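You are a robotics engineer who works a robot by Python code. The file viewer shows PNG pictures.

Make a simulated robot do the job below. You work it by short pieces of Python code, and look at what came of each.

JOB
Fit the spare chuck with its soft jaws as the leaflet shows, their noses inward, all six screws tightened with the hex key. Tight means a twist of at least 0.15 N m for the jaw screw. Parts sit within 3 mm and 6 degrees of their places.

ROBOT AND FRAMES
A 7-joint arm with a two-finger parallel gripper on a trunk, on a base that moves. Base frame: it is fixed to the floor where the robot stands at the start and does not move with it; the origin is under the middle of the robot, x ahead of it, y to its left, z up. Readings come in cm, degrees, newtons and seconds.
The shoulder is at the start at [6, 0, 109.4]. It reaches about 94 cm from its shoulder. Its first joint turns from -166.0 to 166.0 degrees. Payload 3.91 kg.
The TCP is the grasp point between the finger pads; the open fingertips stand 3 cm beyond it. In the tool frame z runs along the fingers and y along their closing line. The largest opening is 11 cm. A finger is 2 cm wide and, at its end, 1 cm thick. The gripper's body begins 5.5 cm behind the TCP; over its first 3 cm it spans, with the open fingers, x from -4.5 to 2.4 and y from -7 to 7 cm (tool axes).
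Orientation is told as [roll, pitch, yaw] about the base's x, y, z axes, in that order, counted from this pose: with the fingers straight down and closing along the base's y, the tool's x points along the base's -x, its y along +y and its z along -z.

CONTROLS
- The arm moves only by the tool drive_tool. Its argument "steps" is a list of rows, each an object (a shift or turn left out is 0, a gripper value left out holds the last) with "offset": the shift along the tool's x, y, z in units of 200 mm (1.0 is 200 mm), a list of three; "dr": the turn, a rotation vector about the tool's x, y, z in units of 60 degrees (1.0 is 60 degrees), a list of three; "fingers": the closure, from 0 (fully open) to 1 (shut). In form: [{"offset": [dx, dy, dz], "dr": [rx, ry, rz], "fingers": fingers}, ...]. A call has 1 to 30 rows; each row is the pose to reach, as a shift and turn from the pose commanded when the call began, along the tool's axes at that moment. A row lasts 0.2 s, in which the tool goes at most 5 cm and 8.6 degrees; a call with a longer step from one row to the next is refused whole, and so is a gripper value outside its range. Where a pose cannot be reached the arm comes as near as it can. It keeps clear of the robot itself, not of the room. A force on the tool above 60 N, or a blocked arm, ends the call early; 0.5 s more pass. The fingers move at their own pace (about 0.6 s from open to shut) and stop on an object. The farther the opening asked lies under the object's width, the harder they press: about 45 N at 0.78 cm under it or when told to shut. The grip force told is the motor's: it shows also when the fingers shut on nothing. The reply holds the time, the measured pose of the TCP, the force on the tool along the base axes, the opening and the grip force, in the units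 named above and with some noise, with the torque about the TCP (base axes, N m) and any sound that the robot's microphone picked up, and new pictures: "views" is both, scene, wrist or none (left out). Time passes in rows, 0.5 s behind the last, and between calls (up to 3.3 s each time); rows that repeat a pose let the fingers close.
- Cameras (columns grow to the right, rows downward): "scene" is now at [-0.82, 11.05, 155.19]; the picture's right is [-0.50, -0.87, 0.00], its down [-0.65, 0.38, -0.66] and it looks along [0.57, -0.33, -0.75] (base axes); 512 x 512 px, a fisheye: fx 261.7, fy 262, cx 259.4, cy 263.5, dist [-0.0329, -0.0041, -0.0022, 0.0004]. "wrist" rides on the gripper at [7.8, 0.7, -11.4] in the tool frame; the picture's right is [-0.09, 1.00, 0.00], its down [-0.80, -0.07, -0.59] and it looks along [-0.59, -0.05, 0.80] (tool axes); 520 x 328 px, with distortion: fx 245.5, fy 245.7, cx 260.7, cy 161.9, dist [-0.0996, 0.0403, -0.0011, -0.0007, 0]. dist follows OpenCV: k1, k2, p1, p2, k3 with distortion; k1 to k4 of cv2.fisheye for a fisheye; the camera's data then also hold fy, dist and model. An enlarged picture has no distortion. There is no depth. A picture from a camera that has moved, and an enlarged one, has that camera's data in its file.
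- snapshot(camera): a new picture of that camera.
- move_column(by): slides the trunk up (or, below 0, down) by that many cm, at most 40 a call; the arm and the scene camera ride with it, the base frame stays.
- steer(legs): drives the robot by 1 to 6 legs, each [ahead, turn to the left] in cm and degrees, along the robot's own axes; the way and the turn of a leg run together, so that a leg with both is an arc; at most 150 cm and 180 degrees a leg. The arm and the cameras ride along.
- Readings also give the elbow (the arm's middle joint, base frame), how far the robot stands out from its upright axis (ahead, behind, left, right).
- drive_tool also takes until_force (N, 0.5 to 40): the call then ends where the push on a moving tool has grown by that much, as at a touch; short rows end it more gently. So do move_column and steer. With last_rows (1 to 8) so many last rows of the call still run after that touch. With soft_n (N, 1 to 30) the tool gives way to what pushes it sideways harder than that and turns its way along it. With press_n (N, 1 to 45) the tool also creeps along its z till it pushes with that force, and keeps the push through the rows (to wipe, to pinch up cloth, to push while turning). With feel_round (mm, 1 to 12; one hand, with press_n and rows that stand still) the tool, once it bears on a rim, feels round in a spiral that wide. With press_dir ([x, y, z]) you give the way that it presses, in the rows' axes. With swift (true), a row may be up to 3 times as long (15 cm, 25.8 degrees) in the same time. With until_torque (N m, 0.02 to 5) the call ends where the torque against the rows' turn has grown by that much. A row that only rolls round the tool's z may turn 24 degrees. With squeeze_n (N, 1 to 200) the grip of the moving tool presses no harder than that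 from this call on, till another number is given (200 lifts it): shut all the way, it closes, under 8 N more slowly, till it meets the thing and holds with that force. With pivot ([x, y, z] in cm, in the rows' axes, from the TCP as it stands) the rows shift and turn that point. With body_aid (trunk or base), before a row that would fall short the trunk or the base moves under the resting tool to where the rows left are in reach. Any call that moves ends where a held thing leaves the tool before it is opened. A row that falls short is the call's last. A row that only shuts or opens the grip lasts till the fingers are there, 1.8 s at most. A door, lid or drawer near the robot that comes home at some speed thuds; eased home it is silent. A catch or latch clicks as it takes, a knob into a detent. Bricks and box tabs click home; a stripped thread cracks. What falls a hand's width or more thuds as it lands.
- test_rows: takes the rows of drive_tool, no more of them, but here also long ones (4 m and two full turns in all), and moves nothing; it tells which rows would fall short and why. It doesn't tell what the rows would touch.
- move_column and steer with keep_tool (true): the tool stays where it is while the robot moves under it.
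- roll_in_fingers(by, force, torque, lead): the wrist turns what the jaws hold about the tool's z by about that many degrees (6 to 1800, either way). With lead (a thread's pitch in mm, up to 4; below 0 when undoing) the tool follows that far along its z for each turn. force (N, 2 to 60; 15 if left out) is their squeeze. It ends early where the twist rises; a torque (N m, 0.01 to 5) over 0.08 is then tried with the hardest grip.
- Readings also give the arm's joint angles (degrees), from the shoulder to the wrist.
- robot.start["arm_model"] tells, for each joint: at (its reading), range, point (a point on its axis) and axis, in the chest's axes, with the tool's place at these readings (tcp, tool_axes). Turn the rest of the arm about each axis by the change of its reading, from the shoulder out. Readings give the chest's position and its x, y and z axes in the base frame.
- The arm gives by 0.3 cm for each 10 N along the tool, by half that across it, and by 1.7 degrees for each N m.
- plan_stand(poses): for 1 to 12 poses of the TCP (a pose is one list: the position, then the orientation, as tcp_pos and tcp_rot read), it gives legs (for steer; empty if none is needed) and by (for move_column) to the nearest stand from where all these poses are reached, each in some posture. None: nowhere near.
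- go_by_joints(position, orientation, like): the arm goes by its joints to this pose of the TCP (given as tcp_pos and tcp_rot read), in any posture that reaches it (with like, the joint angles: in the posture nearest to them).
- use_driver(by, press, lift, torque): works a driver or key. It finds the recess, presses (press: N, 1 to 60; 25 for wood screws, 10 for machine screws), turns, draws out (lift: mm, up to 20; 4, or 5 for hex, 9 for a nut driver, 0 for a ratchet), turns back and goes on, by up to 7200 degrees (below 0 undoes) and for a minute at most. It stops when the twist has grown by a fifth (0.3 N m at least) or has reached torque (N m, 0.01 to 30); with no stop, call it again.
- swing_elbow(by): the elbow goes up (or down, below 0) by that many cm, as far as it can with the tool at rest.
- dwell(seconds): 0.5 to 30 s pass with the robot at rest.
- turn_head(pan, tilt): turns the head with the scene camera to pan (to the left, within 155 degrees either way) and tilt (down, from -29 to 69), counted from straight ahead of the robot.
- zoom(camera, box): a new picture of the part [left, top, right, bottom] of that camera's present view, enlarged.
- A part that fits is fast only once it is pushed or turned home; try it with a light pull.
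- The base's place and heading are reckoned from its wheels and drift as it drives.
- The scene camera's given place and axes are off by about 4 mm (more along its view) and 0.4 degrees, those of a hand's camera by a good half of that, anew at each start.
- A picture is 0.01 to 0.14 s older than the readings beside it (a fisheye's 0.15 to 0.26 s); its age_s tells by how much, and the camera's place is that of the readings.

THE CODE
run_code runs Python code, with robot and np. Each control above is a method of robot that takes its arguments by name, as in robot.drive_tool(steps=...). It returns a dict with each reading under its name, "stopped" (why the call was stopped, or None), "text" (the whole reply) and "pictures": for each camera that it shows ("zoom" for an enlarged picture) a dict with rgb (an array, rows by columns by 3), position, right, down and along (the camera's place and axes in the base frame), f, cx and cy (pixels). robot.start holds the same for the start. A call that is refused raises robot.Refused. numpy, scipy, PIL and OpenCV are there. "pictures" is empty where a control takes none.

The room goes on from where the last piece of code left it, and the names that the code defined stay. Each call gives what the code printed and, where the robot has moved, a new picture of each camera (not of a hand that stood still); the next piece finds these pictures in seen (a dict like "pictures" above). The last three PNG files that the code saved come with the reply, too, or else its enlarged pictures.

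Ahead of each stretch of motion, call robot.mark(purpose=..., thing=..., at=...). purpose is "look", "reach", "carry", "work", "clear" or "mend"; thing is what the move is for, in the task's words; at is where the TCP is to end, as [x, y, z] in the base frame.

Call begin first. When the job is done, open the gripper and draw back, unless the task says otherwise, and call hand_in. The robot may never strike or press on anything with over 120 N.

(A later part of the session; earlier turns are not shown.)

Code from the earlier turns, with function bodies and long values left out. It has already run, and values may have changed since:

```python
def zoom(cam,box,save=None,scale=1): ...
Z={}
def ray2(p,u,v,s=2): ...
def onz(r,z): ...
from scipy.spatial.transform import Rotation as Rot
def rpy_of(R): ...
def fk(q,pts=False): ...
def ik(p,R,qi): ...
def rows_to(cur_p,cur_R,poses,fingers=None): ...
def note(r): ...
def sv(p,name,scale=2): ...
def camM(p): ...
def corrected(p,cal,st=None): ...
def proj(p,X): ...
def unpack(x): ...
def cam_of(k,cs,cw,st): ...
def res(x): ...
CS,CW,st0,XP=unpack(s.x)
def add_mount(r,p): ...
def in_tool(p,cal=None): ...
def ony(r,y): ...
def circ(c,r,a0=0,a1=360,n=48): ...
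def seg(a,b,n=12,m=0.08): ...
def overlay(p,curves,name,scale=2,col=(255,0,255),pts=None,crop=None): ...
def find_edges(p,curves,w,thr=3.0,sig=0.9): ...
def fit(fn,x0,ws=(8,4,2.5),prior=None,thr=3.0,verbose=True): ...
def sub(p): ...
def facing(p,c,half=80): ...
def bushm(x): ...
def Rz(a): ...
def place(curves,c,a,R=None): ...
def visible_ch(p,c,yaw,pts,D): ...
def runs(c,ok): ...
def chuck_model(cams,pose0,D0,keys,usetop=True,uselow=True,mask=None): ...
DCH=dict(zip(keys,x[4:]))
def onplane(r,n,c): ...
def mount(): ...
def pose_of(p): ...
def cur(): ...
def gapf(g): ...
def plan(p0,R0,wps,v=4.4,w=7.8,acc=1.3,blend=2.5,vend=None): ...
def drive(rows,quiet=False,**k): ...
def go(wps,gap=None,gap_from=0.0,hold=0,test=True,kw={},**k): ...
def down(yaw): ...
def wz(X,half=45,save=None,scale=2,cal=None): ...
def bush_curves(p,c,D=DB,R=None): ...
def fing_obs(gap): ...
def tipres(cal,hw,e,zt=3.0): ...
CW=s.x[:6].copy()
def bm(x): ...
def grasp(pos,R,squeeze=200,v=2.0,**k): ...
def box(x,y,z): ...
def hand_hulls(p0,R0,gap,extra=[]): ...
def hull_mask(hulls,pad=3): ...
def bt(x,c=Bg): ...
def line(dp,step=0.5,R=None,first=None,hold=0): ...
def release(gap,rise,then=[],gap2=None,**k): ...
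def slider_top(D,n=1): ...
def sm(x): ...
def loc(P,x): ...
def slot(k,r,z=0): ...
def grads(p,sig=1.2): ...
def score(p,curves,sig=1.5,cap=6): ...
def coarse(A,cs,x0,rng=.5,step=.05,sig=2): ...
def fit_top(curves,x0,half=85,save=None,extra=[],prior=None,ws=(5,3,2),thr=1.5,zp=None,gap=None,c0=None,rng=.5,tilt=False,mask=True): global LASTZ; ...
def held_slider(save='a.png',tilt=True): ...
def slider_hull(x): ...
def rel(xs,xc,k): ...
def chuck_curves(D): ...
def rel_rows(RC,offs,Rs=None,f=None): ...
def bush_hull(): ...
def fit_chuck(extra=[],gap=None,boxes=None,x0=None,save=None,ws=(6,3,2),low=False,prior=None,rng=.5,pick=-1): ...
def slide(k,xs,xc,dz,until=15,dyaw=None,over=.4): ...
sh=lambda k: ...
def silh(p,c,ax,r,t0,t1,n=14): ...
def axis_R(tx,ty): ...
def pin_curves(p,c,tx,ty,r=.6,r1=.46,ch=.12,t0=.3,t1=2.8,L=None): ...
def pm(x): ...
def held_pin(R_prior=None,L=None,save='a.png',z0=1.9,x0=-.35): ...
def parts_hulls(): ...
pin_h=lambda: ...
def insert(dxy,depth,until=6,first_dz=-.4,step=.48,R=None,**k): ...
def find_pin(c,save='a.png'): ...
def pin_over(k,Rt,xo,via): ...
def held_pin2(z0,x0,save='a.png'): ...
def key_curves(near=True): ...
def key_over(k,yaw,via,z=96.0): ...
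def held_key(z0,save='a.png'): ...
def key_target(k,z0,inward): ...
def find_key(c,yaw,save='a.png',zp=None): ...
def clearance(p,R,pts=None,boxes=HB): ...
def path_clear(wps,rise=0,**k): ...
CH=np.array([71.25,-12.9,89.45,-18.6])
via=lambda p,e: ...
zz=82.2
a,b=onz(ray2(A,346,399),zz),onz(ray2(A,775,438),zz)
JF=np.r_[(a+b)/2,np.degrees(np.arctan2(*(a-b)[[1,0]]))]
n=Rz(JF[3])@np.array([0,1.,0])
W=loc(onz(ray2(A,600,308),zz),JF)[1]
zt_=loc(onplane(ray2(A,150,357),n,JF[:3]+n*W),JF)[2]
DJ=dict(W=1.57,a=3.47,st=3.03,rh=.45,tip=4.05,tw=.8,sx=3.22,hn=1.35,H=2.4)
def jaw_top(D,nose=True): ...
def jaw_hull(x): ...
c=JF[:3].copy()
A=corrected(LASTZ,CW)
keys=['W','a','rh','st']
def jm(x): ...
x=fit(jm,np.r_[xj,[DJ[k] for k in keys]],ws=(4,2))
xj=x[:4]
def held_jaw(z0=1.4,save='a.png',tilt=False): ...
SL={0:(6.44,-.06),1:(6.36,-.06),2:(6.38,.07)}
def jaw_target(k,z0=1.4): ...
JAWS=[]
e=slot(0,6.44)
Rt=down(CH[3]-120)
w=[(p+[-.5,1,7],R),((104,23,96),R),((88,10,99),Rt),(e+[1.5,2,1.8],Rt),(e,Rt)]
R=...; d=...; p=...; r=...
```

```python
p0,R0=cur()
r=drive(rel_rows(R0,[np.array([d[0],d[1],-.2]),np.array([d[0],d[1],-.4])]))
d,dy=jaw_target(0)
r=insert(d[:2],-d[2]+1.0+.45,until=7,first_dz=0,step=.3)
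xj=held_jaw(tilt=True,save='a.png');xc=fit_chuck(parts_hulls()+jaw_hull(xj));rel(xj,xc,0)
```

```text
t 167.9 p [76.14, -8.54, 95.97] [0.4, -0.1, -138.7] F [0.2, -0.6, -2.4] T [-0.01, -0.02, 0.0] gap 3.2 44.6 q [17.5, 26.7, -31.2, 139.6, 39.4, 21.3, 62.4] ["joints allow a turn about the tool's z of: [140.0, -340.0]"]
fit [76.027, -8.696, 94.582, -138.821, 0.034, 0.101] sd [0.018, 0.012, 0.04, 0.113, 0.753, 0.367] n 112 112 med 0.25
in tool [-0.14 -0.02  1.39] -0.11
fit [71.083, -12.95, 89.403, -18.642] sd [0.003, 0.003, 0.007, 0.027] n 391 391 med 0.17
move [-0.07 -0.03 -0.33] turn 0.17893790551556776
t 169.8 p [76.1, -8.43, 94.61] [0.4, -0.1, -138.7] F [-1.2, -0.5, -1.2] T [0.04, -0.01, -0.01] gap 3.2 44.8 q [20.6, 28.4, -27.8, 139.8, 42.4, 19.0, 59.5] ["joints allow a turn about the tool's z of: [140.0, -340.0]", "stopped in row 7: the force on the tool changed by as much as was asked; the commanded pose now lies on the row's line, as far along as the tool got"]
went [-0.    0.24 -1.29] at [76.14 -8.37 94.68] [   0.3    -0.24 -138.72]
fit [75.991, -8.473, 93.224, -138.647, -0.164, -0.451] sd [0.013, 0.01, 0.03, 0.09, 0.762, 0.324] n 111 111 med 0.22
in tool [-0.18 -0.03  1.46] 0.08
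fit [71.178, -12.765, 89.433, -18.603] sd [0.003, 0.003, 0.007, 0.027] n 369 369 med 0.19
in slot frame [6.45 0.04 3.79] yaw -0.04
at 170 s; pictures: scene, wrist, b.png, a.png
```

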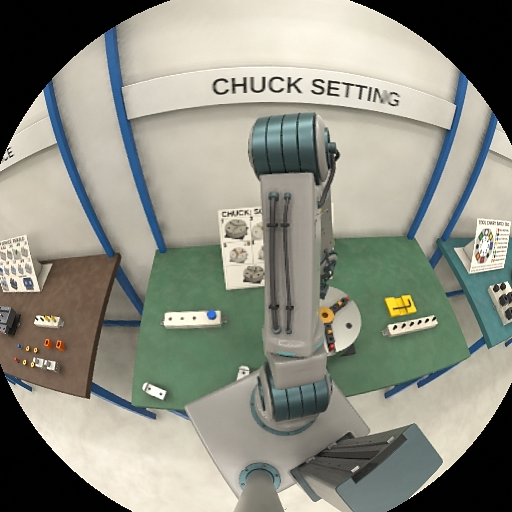

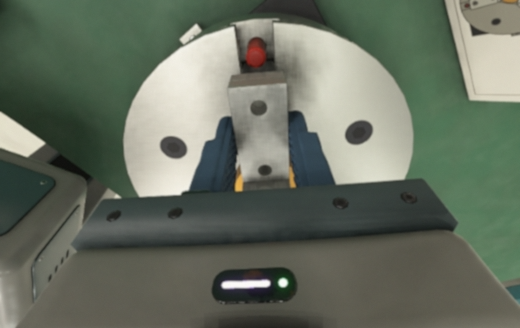

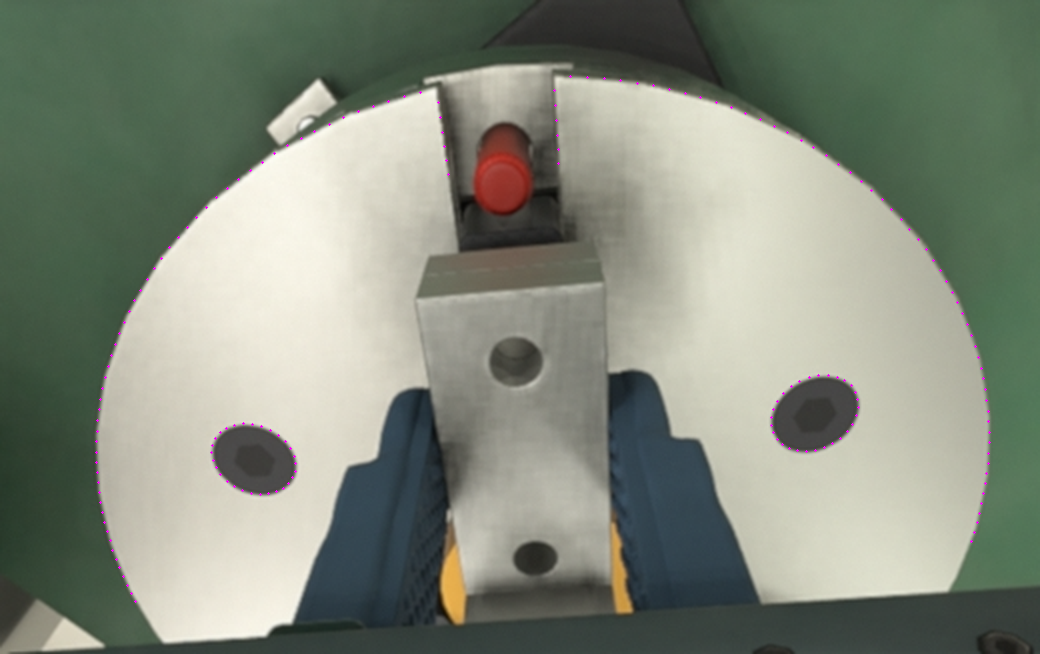

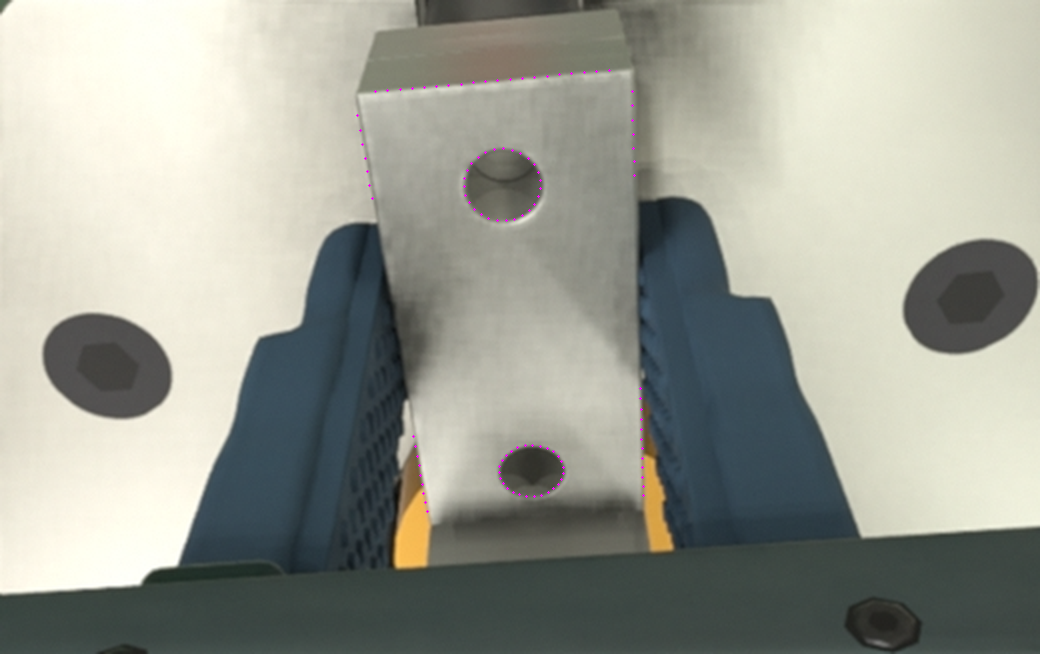

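```python
JP={0:(6.45,0.0)}
def jaw_pose(k,xc=None):
    xc=CH if xc is None else xc;a=xc[3]+60+120*k
    return np.r_[xc[:3]+Rz(a)@np.array([*JP[k],3.8]),a+180]
robot.mark(purpose='clear',thing='soft jaw 1',at=[76.1,-8.4,102])
r=release(5.0,7.5)
Z['jaw1_top']=wz(jaw_pose(0)[:3],70,'a.png')
robot.mark(purpose='reach',thing='soft jaw 2',at=[64.9,18.1,83.6])
r=note(robot.steer(legs=[[-6,0],[-13,75],[-12,-85]]));print(r['text']);STAND=4
```

```text
t 171.7 p [76.17, -8.44, 102.18] [0.4, -0.1, -138.7] F [0.6, 0.0, -0.8] T [0.0, 0.04, 0.02] gap 4.97 0.0 q [4.4, 17.9, -45.4, 138.3, 24.8, 31.0, 75.8] ["joints allow a turn about the tool's z of: [140.0, -340.0]"]
clock: 179.4
tcp_pos: [50.25, -28.9, 102.06]
tcp_rot: [0.3, 0.0, -146.0]
force: [0.0, -0.5, -0.9]
wrist_torque: [0.04, 0.02, 0.03]
finger_gap: 4.97
grasp_force: 0.0
joint angles: [4.5, 17.9, -45.3, 138.4, 25.0, 30.9, 75.6]
elbow: [41.77, -9.4, 150.63]
trunk travel left (down, up): [-59.9, 1.1]
robot x, y, heading: [21.87, -5.54, -0.4]
stands out: [38.1, 25.5, 25.8, 29.1]
chest position: [21.73, -5.62, 115.48]
chest axes: [[1.0, -0.0048, 0.0001], [0.0048, 1.0, 0.0001], [-0.0001, -0.0001, 1.0]]
head pan, tilt: [-30.0, 48.9]
at 179 s; pictures: scene, wrist, a.png
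```

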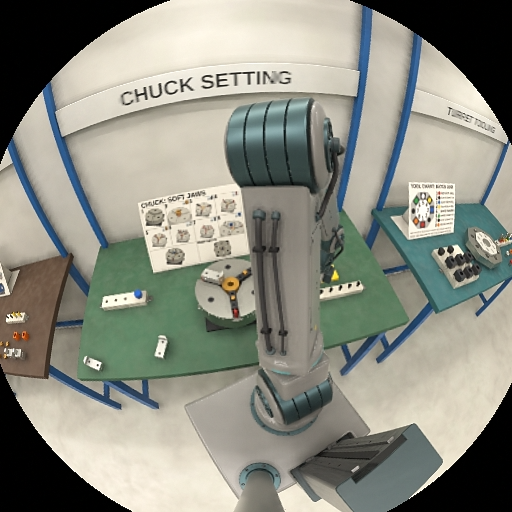

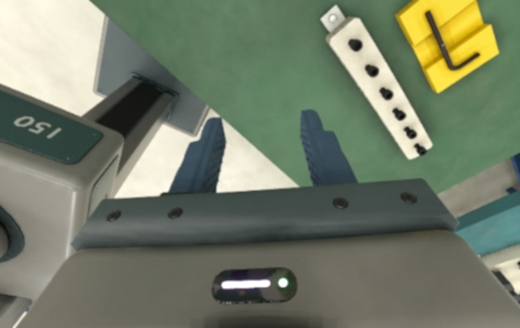

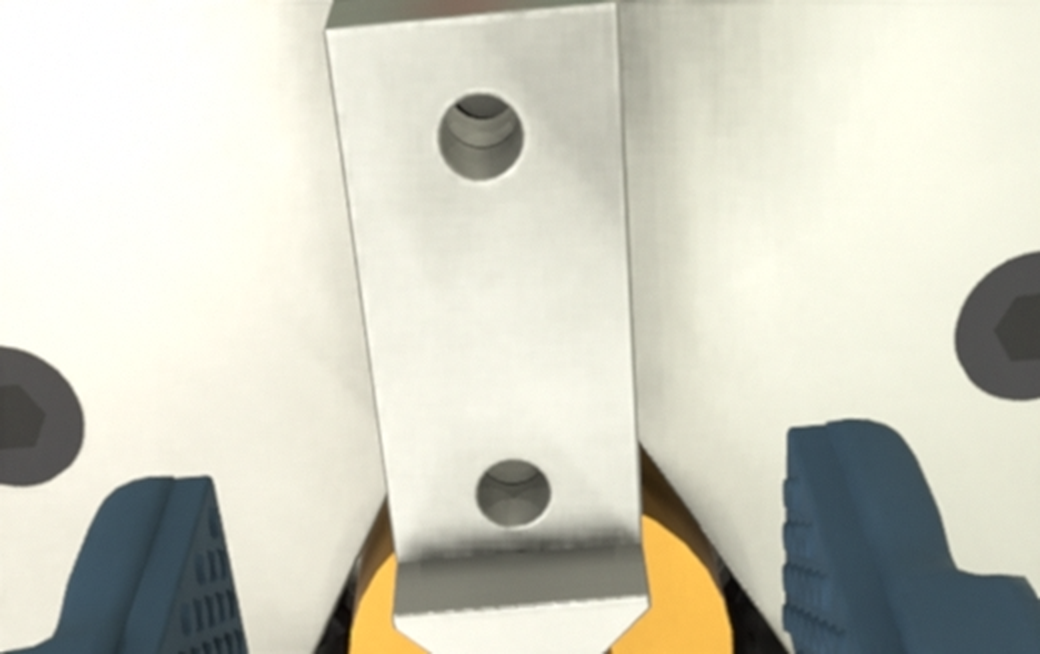

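```python
Z['w4_key']=sub(zoom('wrist',[385,0,510,95],'a.png',2))
Z['w4_rack']=sub(zoom('wrist',[315,10,435,100],'b.png',2))
Z['w4_rack2']=sub(zoom('wrist',[350,80,460,165]))
Z['s15_j']=sub(zoom('scene',[75,305,180,390],'c.png',2))
Z['s15_chuck']=sub(zoom('scene',[186,245,271,330]))
```

```text
at 179 s; pictures: a.png, b.png, c.png
```

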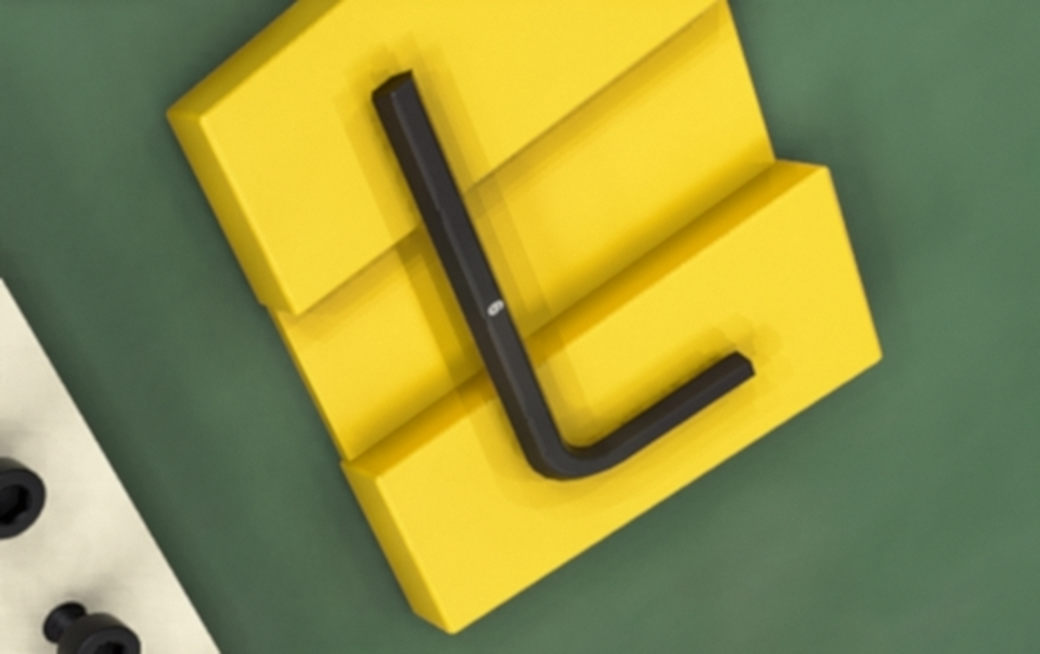

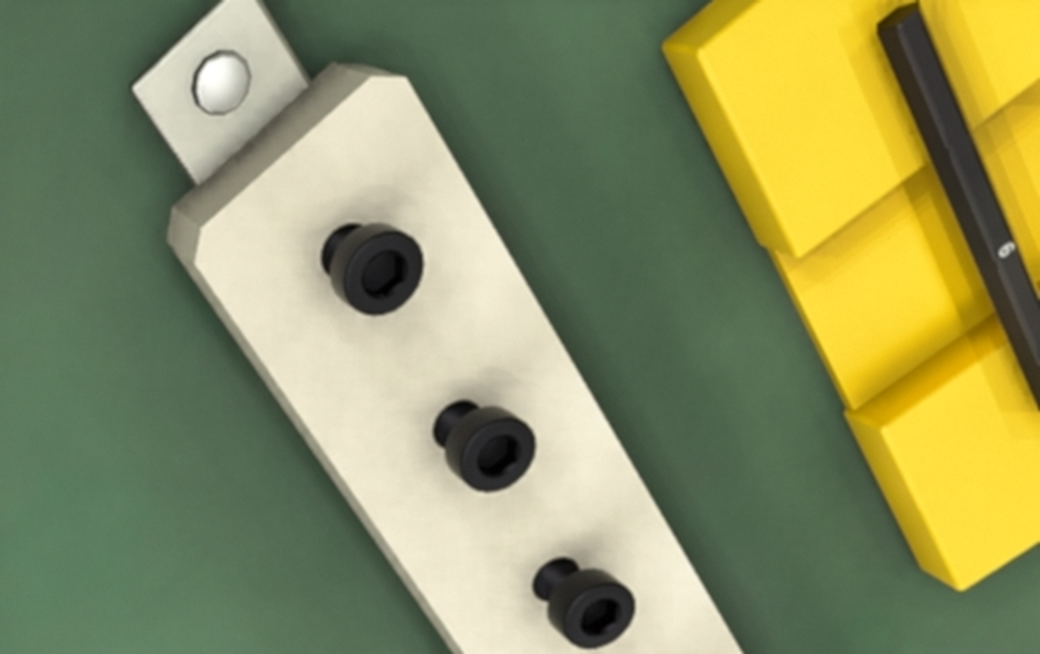

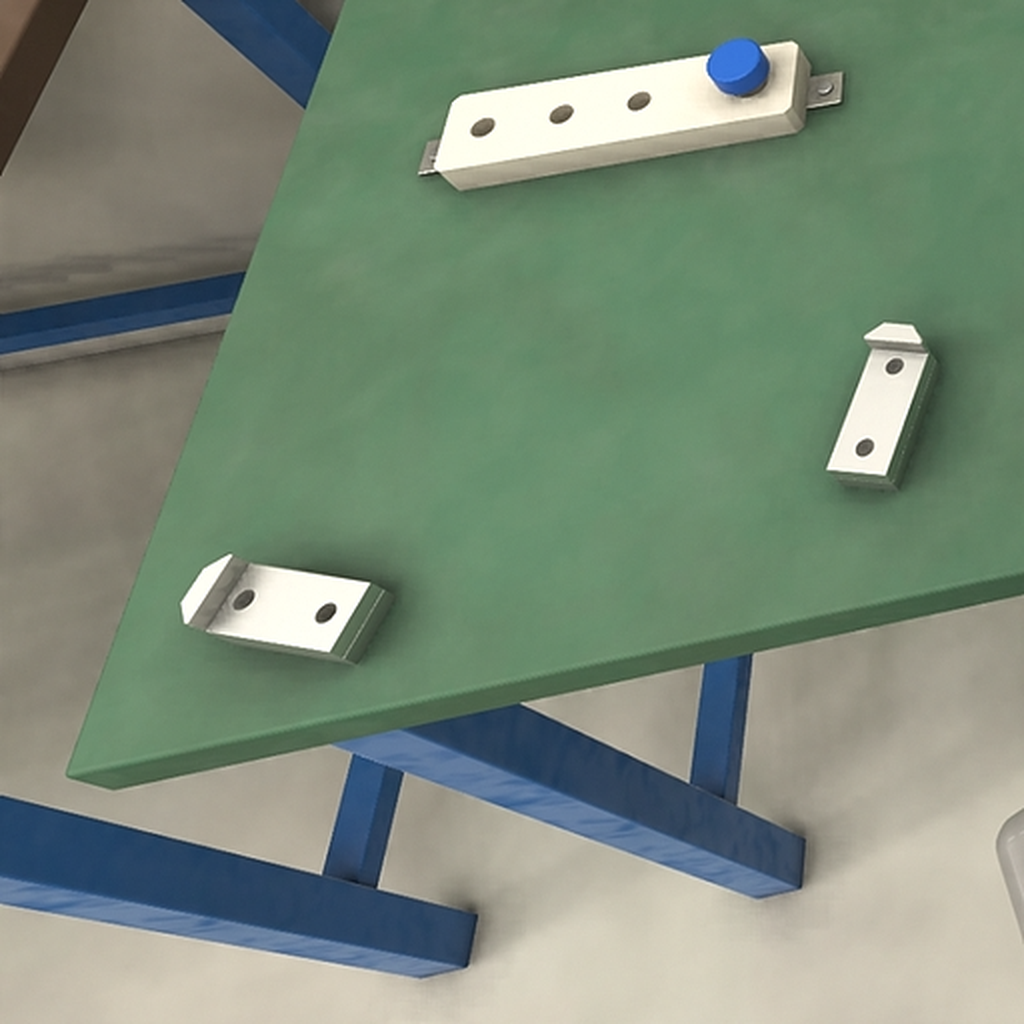

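```python
A=corrected(Z['s15_j'],CS)
J={n:onz(ray2(A,*q),82.1) for n,q in dict(j1i=(243,599),j1o=(326,612),j2i=(894,366),j2o=(864,447)).items()}
for n in J: print(n,J[n],J[n]-XP[n])
def jp(i,o): return np.r_[(i+o)/2,np.degrees(np.arctan2(*(i-o)[[1,0]]))]
J1,J2=jp(J['j1i'],J['j1o']),jp(J['j2i'],J['j2o']);print(J1,J2)
robot.mark(purpose='reach',thing='soft jaw 2',at=[J2[0],J2[1],83.6])
r=go([((59,-3,101),down(-95)),(J2[:3]+[-.5,-2,11],down(J2[3]-5)),(J2[:3]+[0,0,5.8],down(J2[3]))],blend=4)
p,R=cur();print(p,rpy_of(R))
xj=fit_top(jaw_top(DJ),J2,95,'a.png',rng=.6)
Z['s16_chuck']=sub(zoom('scene',[186,245,271,330],'b.png',2))
A=corrected(Z['s16_chuck'],CS);fnc=chuck_model([A],CH,DCH,[],uselow=False,mask=hull_mask(parts_hulls()+jaw_hull(jaw_pose(0))));xcs=fit(fnc,CH,ws=(10,6,3,2),prior=[1,1,.01,1])
```

```text
j1i [70.86 47.93 82.1 ] [-0.4   0.2   0.09]
j1o [68.13 44.45 82.1 ] [-0.42  0.12  0.16]
j2i [66.4  17.08 82.1 ] [-0.3   0.21  0.  ]
j2o [62.84 19.65 82.1 ] [-0.25  0.21 -0.03]
[69.49 46.19 82.1  51.86] [ 64.62  18.37  82.1  -35.83]
t 183.5 p [64.66, 18.43, 87.93] [0.1, 0.0, -35.5] F [-0.7, -0.2, -0.8] T [-0.02, 0.05, 0.01] gap 4.97 0.0 q [-36.9, 43.8, -4.4, 117.2, 9.4, 19.3, 60.2] ["joints allow a turn about the tool's z of: [160.0, -300.0]"]
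[64.72 18.4  87.94] [ -0.06  -0.15 -35.61]
fit [65.0, 18.417, 82.092, -35.242] sd [0.005, 0.004, 0.012, 0.063] n 188 188 med 0.12
fit [71.082, -12.143, 89.247, -18.09] sd [0.025, 0.014, 0.034, 0.055] n 245 323 med 0.18
at 184 s; pictures: scene, wrist, a.png, b.png
```

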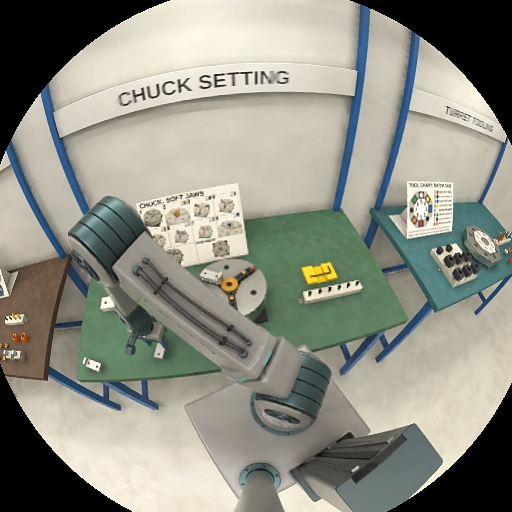

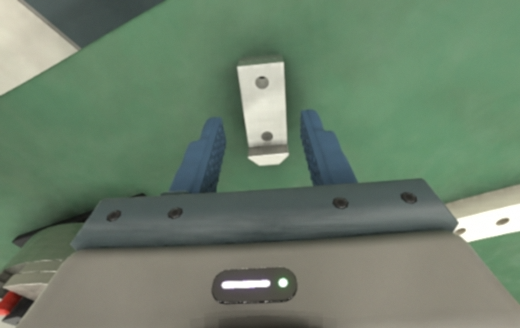

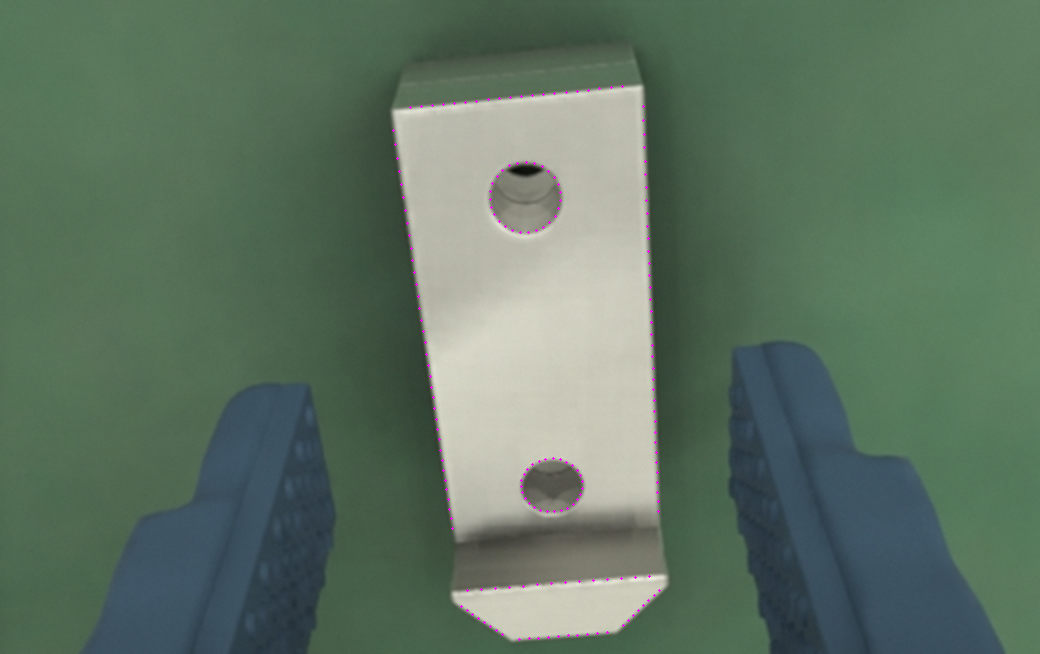

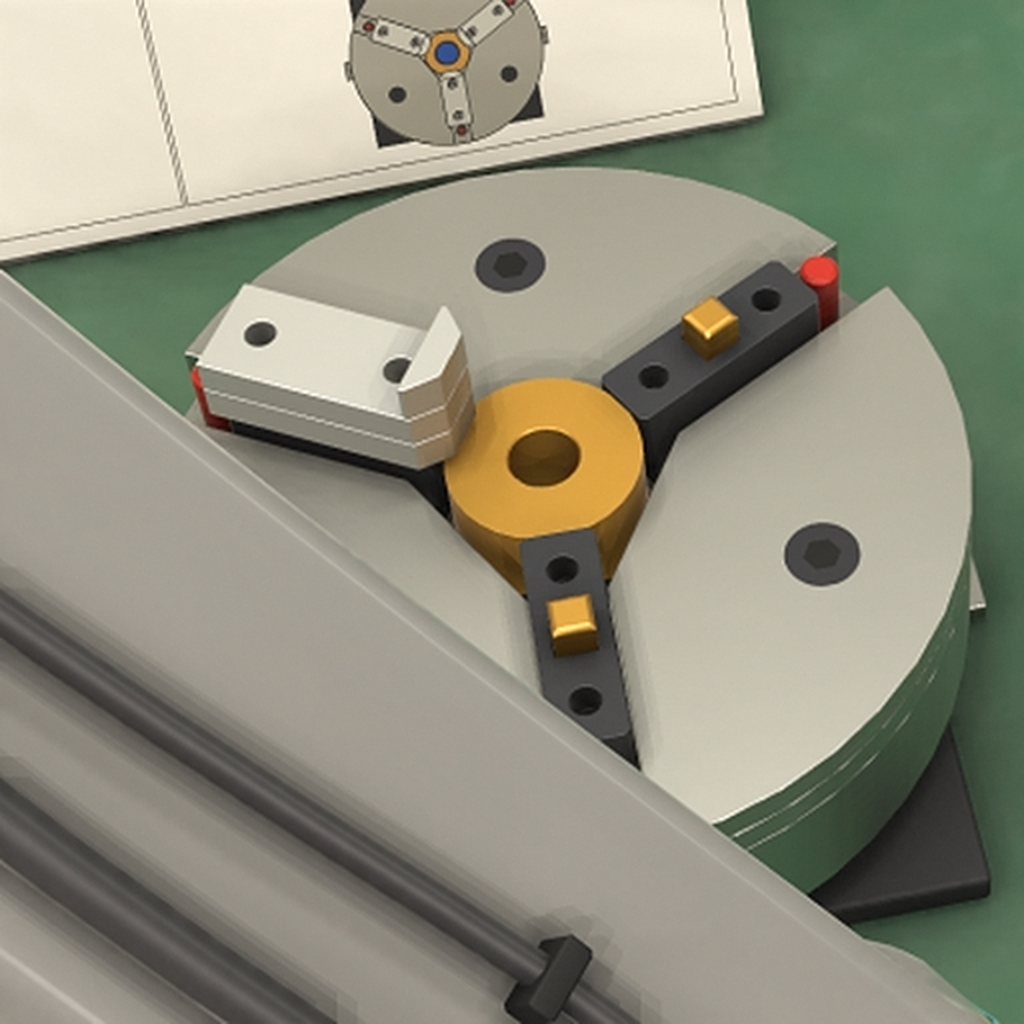

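```python
CH=np.array([71.2,-12.35,89.42,-18.1])
JAWS=jaw_hull(jaw_pose(0))
r=grasp(xj[:3]+[0,0,1.4],down(xj[3]))
p,R=cur();print(p,rpy_of(R))
e=slot(1,6.36);e[2]=96.15;Rt=down(CH[3])
w=[(p+[0,-1,9],R),(p+[-1,-13,15],down(-25)),(e+[-.8,1.5,2.2],Rt),(e,Rt)]
if 2.9<r['finger_gap']<3.3:
    robot.mark(purpose='carry',thing='soft jaw 2',at=[e[0],e[1],94.7])
    r=go(w,blend=3,hold=1)
    p,R=cur();print(p,rpy_of(R))
    d,dy=jaw_target(1)
```

```text
t 185.3 p [64.82, 18.4, 83.35] [-0.1, 0.0, -35.8] F [0.5, 0.2, 0.2] T [0.0, 0.07, 0.0] gap 3.16 44.9 q [-35.9, 50.3, -3.3, 114.9, 10.0, 15.0, 59.5] ['mean force: [0.03, -0.05, -0.04]', "joints allow a turn about the tool's z of: [160.0, -300.0]"]
[64.89 18.38 83.36] [ -0.14  -0.05 -35.72]
t 188.4 p [65.39, -10.58, 96.05] [0.4, 0.1, -17.9] F [-0.1, -0.5, -1.0] T [-0.02, -0.01, 0.0] gap 3.16 44.9 q [6.6, 27.5, -1.0, 129.7, 2.3, 22.7, 7.9] ["joints allow a turn about the tool's z of: [220.0, -240.0]"]
[ 65.47 -10.74  96.15] [  0.37  -0.15 -18.  ]
fit [65.484, -10.759, 94.831, -17.38, 0.694, 0.116] sd [0.017, 0.009, 0.036, 0.099, 0.725, 0.369] n 109 111 med 0.22
in tool [-0.02 -0.02  1.31] 0.62
fit [71.411, -12.584, 89.475, -18.245] sd [0.003, 0.003, 0.006, 0.027] n 398 398 med 0.17
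move [-0.11  0.21 -0.51] turn -0.8653625796061988
at 188 s; pictures: scene, wrist, a.png, b.png
```

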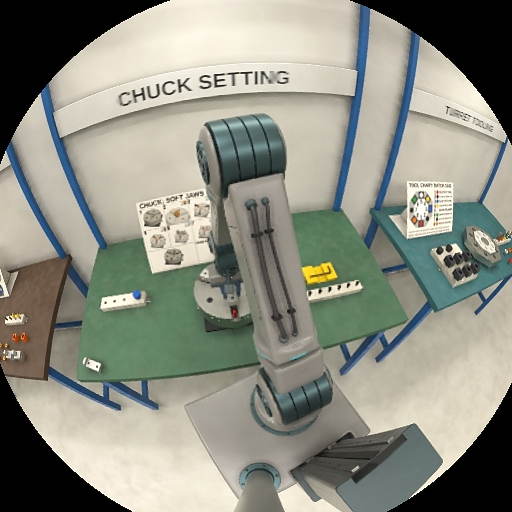

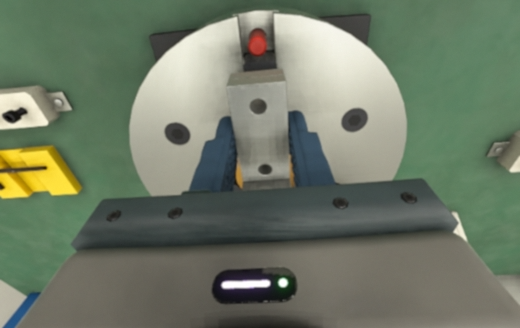

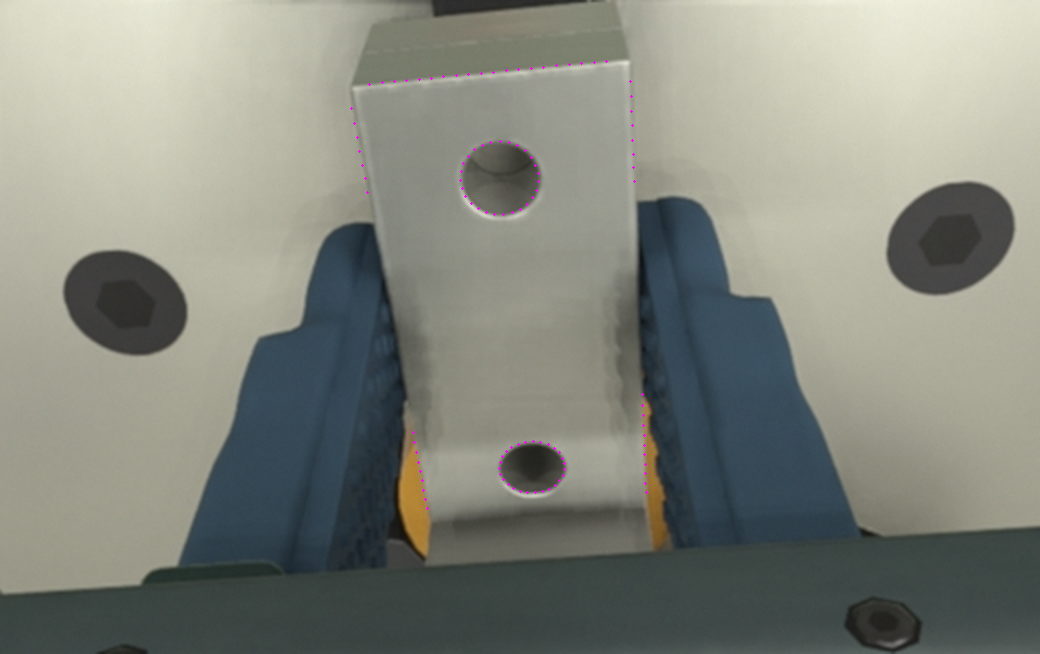

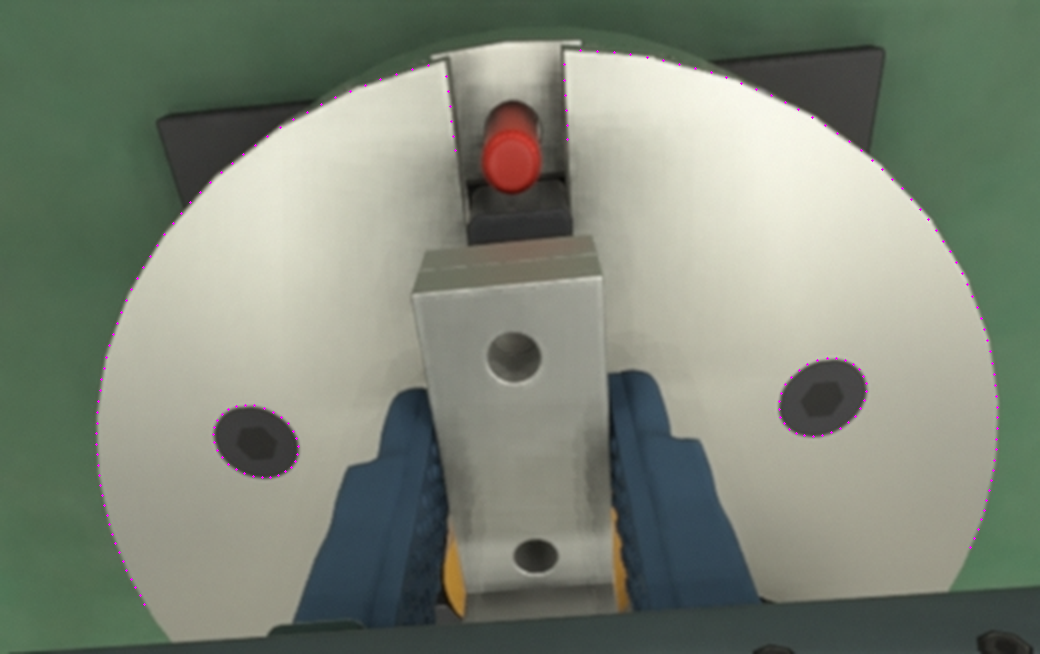

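```python
p0,R0=cur()
r=insert(d[:2],-d[2]+1.0+.45,until=7,first_dz=-.1,step=.3,R=Rz(dy)@R0)
xj=held_jaw(1.3,tilt=True,save='a.png');xc=fit_chuck(parts_hulls()+jaw_hull(xj)+JAWS);l=rel(xj,xc,1)
```

```text
t 190.5 p [65.25, -10.26, 94.51] [0.4, 0.1, -18.7] F [-0.2, -0.1, -2.0] T [0.02, 0.02, 0.04] gap 3.16 44.5 q [6.1, 29.7, -1.1, 130.0, 2.8, 20.4, 8.8] ["joints allow a turn about the tool's z of: [220.0, -250.0]", "stopped in row 8: the force on the tool changed by as much as was asked; the commanded pose now lies on the row's line, as far along as the tool got"]
went [-0.15  0.48 -1.5 ] at [ 65.31 -10.25  94.64] [  0.33  -0.04 -18.75]
fit [65.386, -10.295, 93.222, -18.304, 0.587, -1.244] sd [0.019, 0.008, 0.039, 0.093, 0.775, 0.462] n 110 110 med 0.31
in tool [-0.08 -0.02  1.42] 0.45
fit [71.376, -12.398, 89.471, -18.199] sd [0.003, 0.003, 0.006, 0.026] n 376 377 med 0.2
in slot frame [ 6.35 -0.13  3.75] yaw -0.11
at 191 s; pictures: scene, wrist, a.png
```

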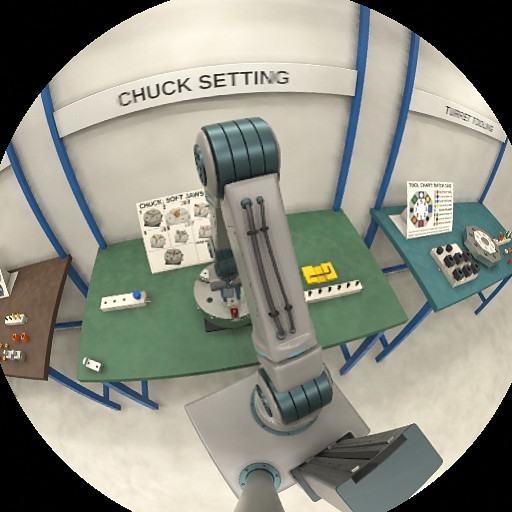

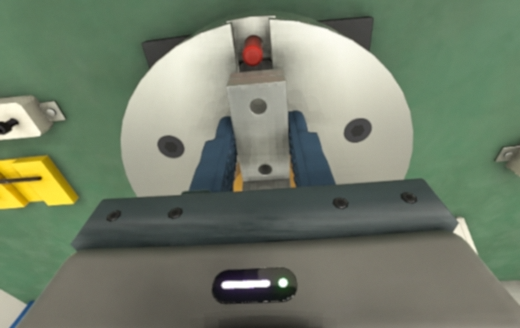

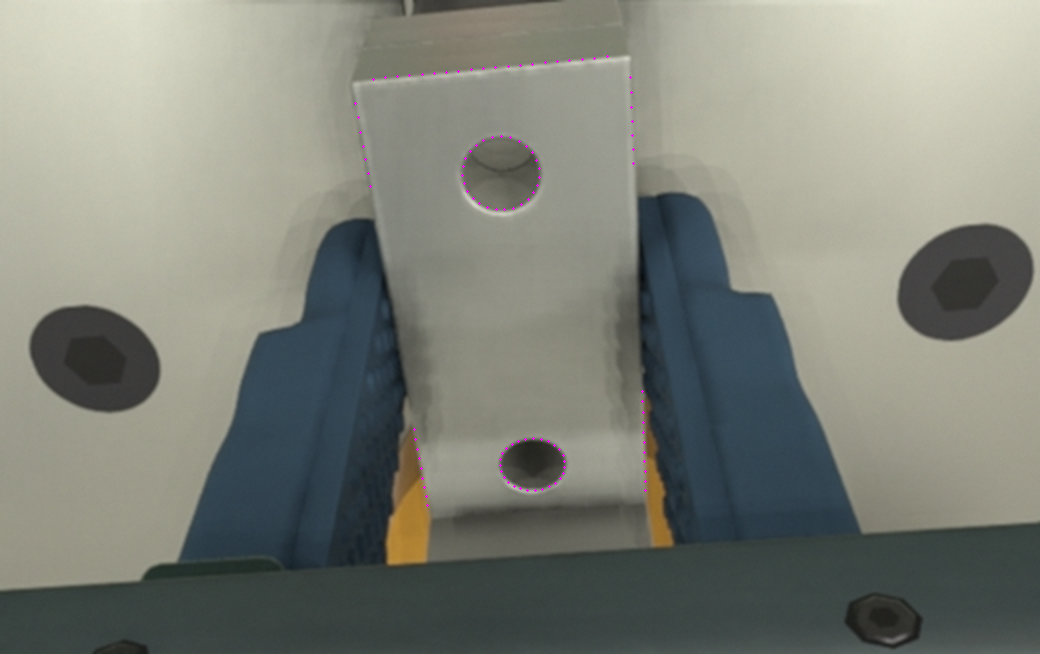

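```python
CH=np.array([71.38,-12.48,89.45,-18.2]);JP[1]=(6.35,-.11);JAWS=jaw_hull(jaw_pose(0))+jaw_hull(jaw_pose(1))
J1b=J1+[.3,0,0,.4]
robot.mark(purpose='reach',thing='soft jaw 3',at=[J1b[0],J1b[1],83.6])
r=release(5.0,5,[((66,10,99.5),down(5)),(J1b[:3]+[-.5,-4,10.5],down(J1b[3]-3)),(J1b[:3]+[0,0,5.8],down(J1b[3]))],blend=4)
p,R=cur();print(p,rpy_of(R))
xj=fit_top(jaw_top(DJ),J1b,95,'a.png',rng=.6)
Z['s17_chuck']=sub(zoom('scene',[186,245,271,330],'b.png',2))
```

```text
t 195.3 p [69.65, 46.24, 87.74] [0.3, 0.1, 52.3] F [-0.5, 0.0, 0.7] T [0.0, 0.05, -0.01] gap 4.97 0.0 q [-44.5, 68.3, 14.1, 59.9, -16.0, 53.5, 7.0] ["joints allow a turn about the tool's z of: [190.0, -200.0]"]
[69.79 46.3  87.69] [ 0.17 -0.08 52.24]
fit [69.837, 46.523, 82.025, 51.964] sd [0.005, 0.005, 0.013, 0.07] n 187 188 med 0.22
at 195 s; pictures: scene, wrist, a.png, b.png
```

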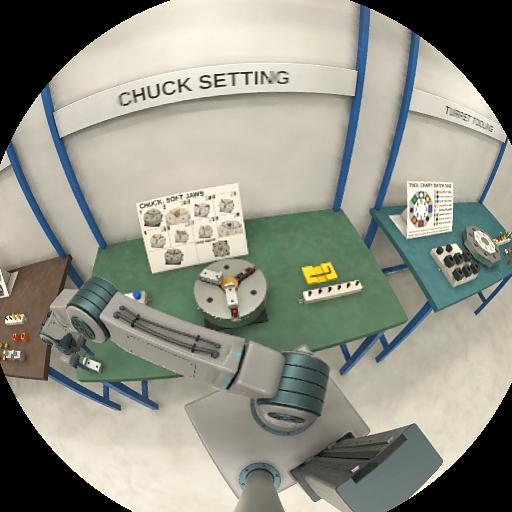

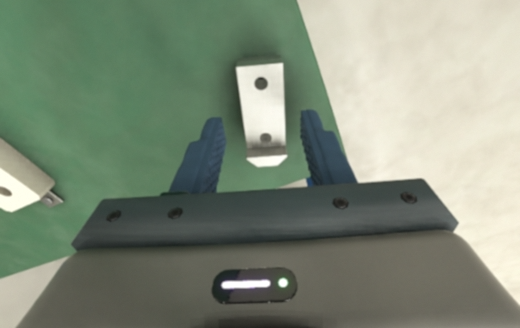

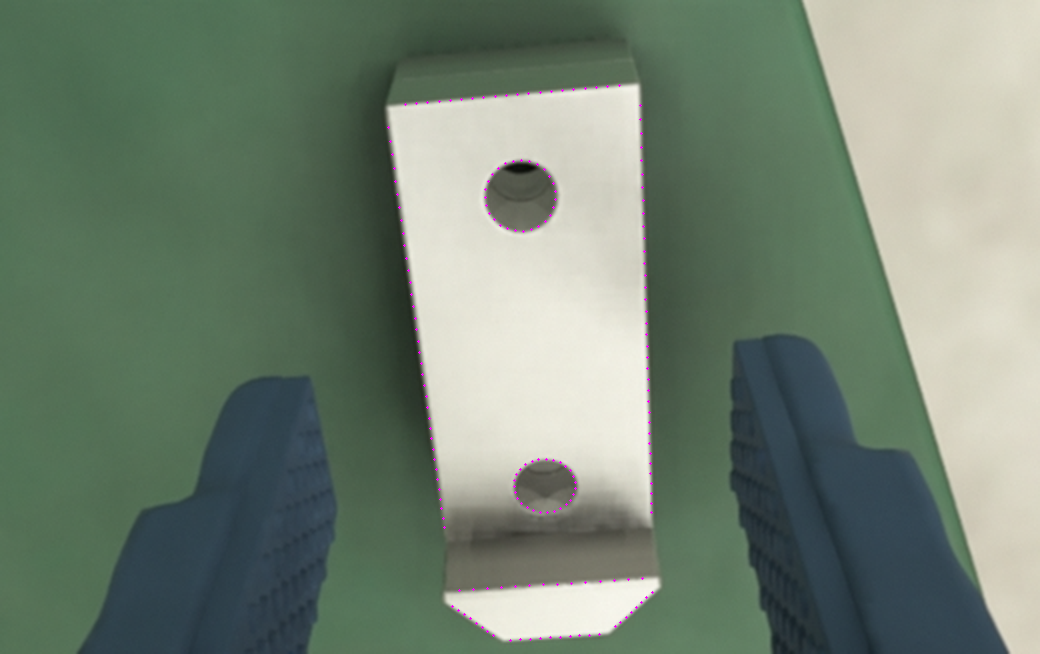

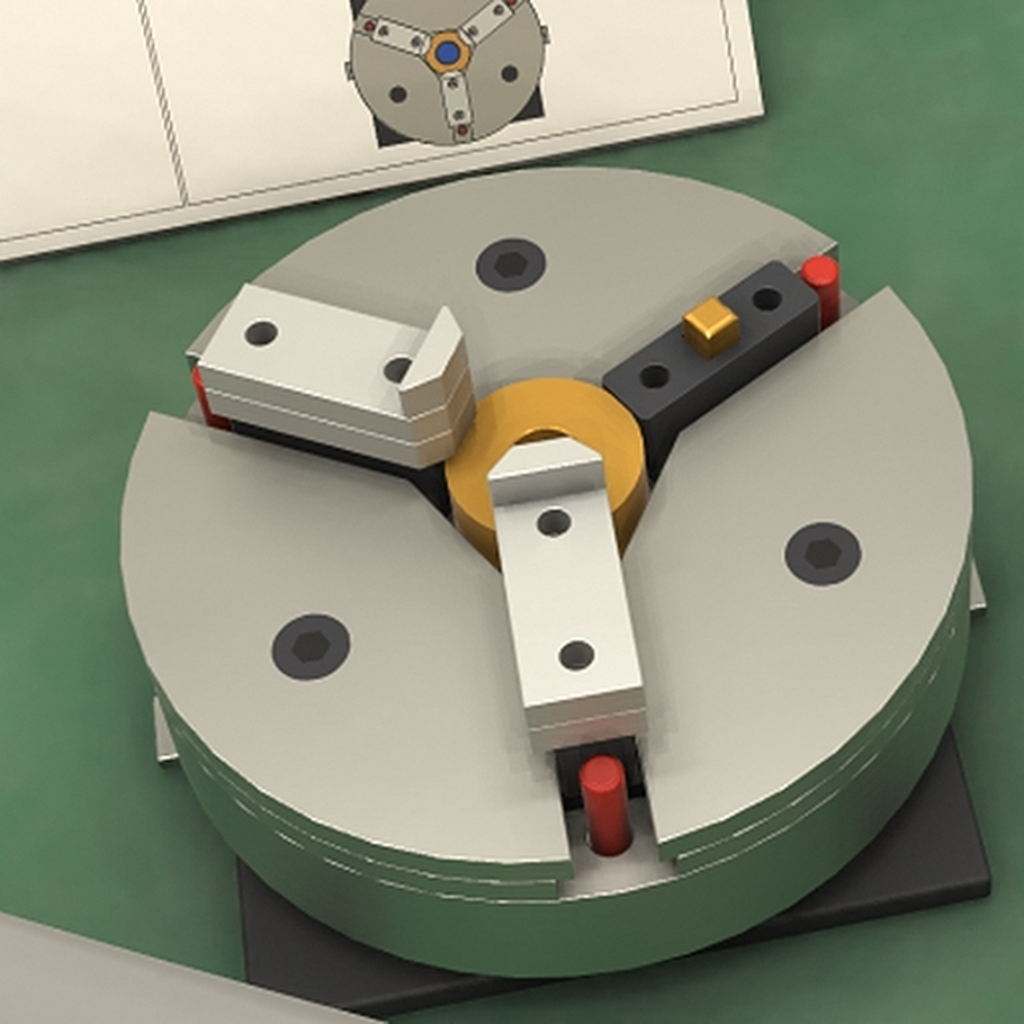

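```python
r=grasp(xj[:3]+[0,0,1.45],down(xj[3]))
p,R=cur();print(p,rpy_of(R))
e=slot(2,6.38);e[2]=96.2;Rt=down(CH[3]+120)
w=[(p+[0,-1,8],R),((71,10,101),down(78)),(e+[0,1.0,4.8],Rt),(e,Rt)]
if 2.9<r['finger_gap']<3.3 and path_clear(w,blend=2.5)>2:
    robot.mark(purpose='carry',thing='soft jaw 3',at=[e[0],e[1],94.7])
    r=go(w,blend=2.5,hold=1)
    p,R=cur();print(p,rpy_of(R))
    d,dy=jaw_target(2)
```

```text
t 197.1 p [69.55, 46.51, 83.44] [-0.3, -0.1, 52.2] F [0.1, 0.2, 0.1] T [0.03, 0.0, 0.02] gap 3.18 44.6 q [-45.4, 73.0, 13.2, 57.2, -16.5, 51.3, 7.3] ['mean force: [-0.34, 0.06, 0.39]', "joints allow a turn about the tool's z of: [190.0, -200.0]"]
[69.69 46.48 83.72] [-0.28 -0.17 52.29]
leaflet clearance [18.85 20.01 23.82 23.38]
t 201.9 p [72.44, -18.68, 96.07] [0.5, 0.1, 101.7] F [0.0, 0.3, -0.6] T [-0.03, -0.01, 0.02] gap 3.18 45.1 q [36.2, 38.0, 25.5, 112.8, -27.7, 35.7, -94.3] ["joints allow a turn about the tool's z of: [340.0, -110.0]"]
[ 72.65 -18.66  96.14] [  0.48   0.08 101.64]
fit [72.636, -18.582, 94.776, 101.608, 2.305, 0.834] sd [0.004, 0.015, 0.028, 0.084, 0.81, 0.267] n 110 110 med 0.24
in tool [-0.08 -0.02  1.37] -0.03
fit [71.361, -12.063, 89.428, -18.193] sd [0.003, 0.003, 0.007, 0.028] n 393 393 med 0.19
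move [ 0.12  0.29 -0.5 ] turn 0.19873956221726985
at 202 s; pictures: scene, wrist, a.png, b.png
```

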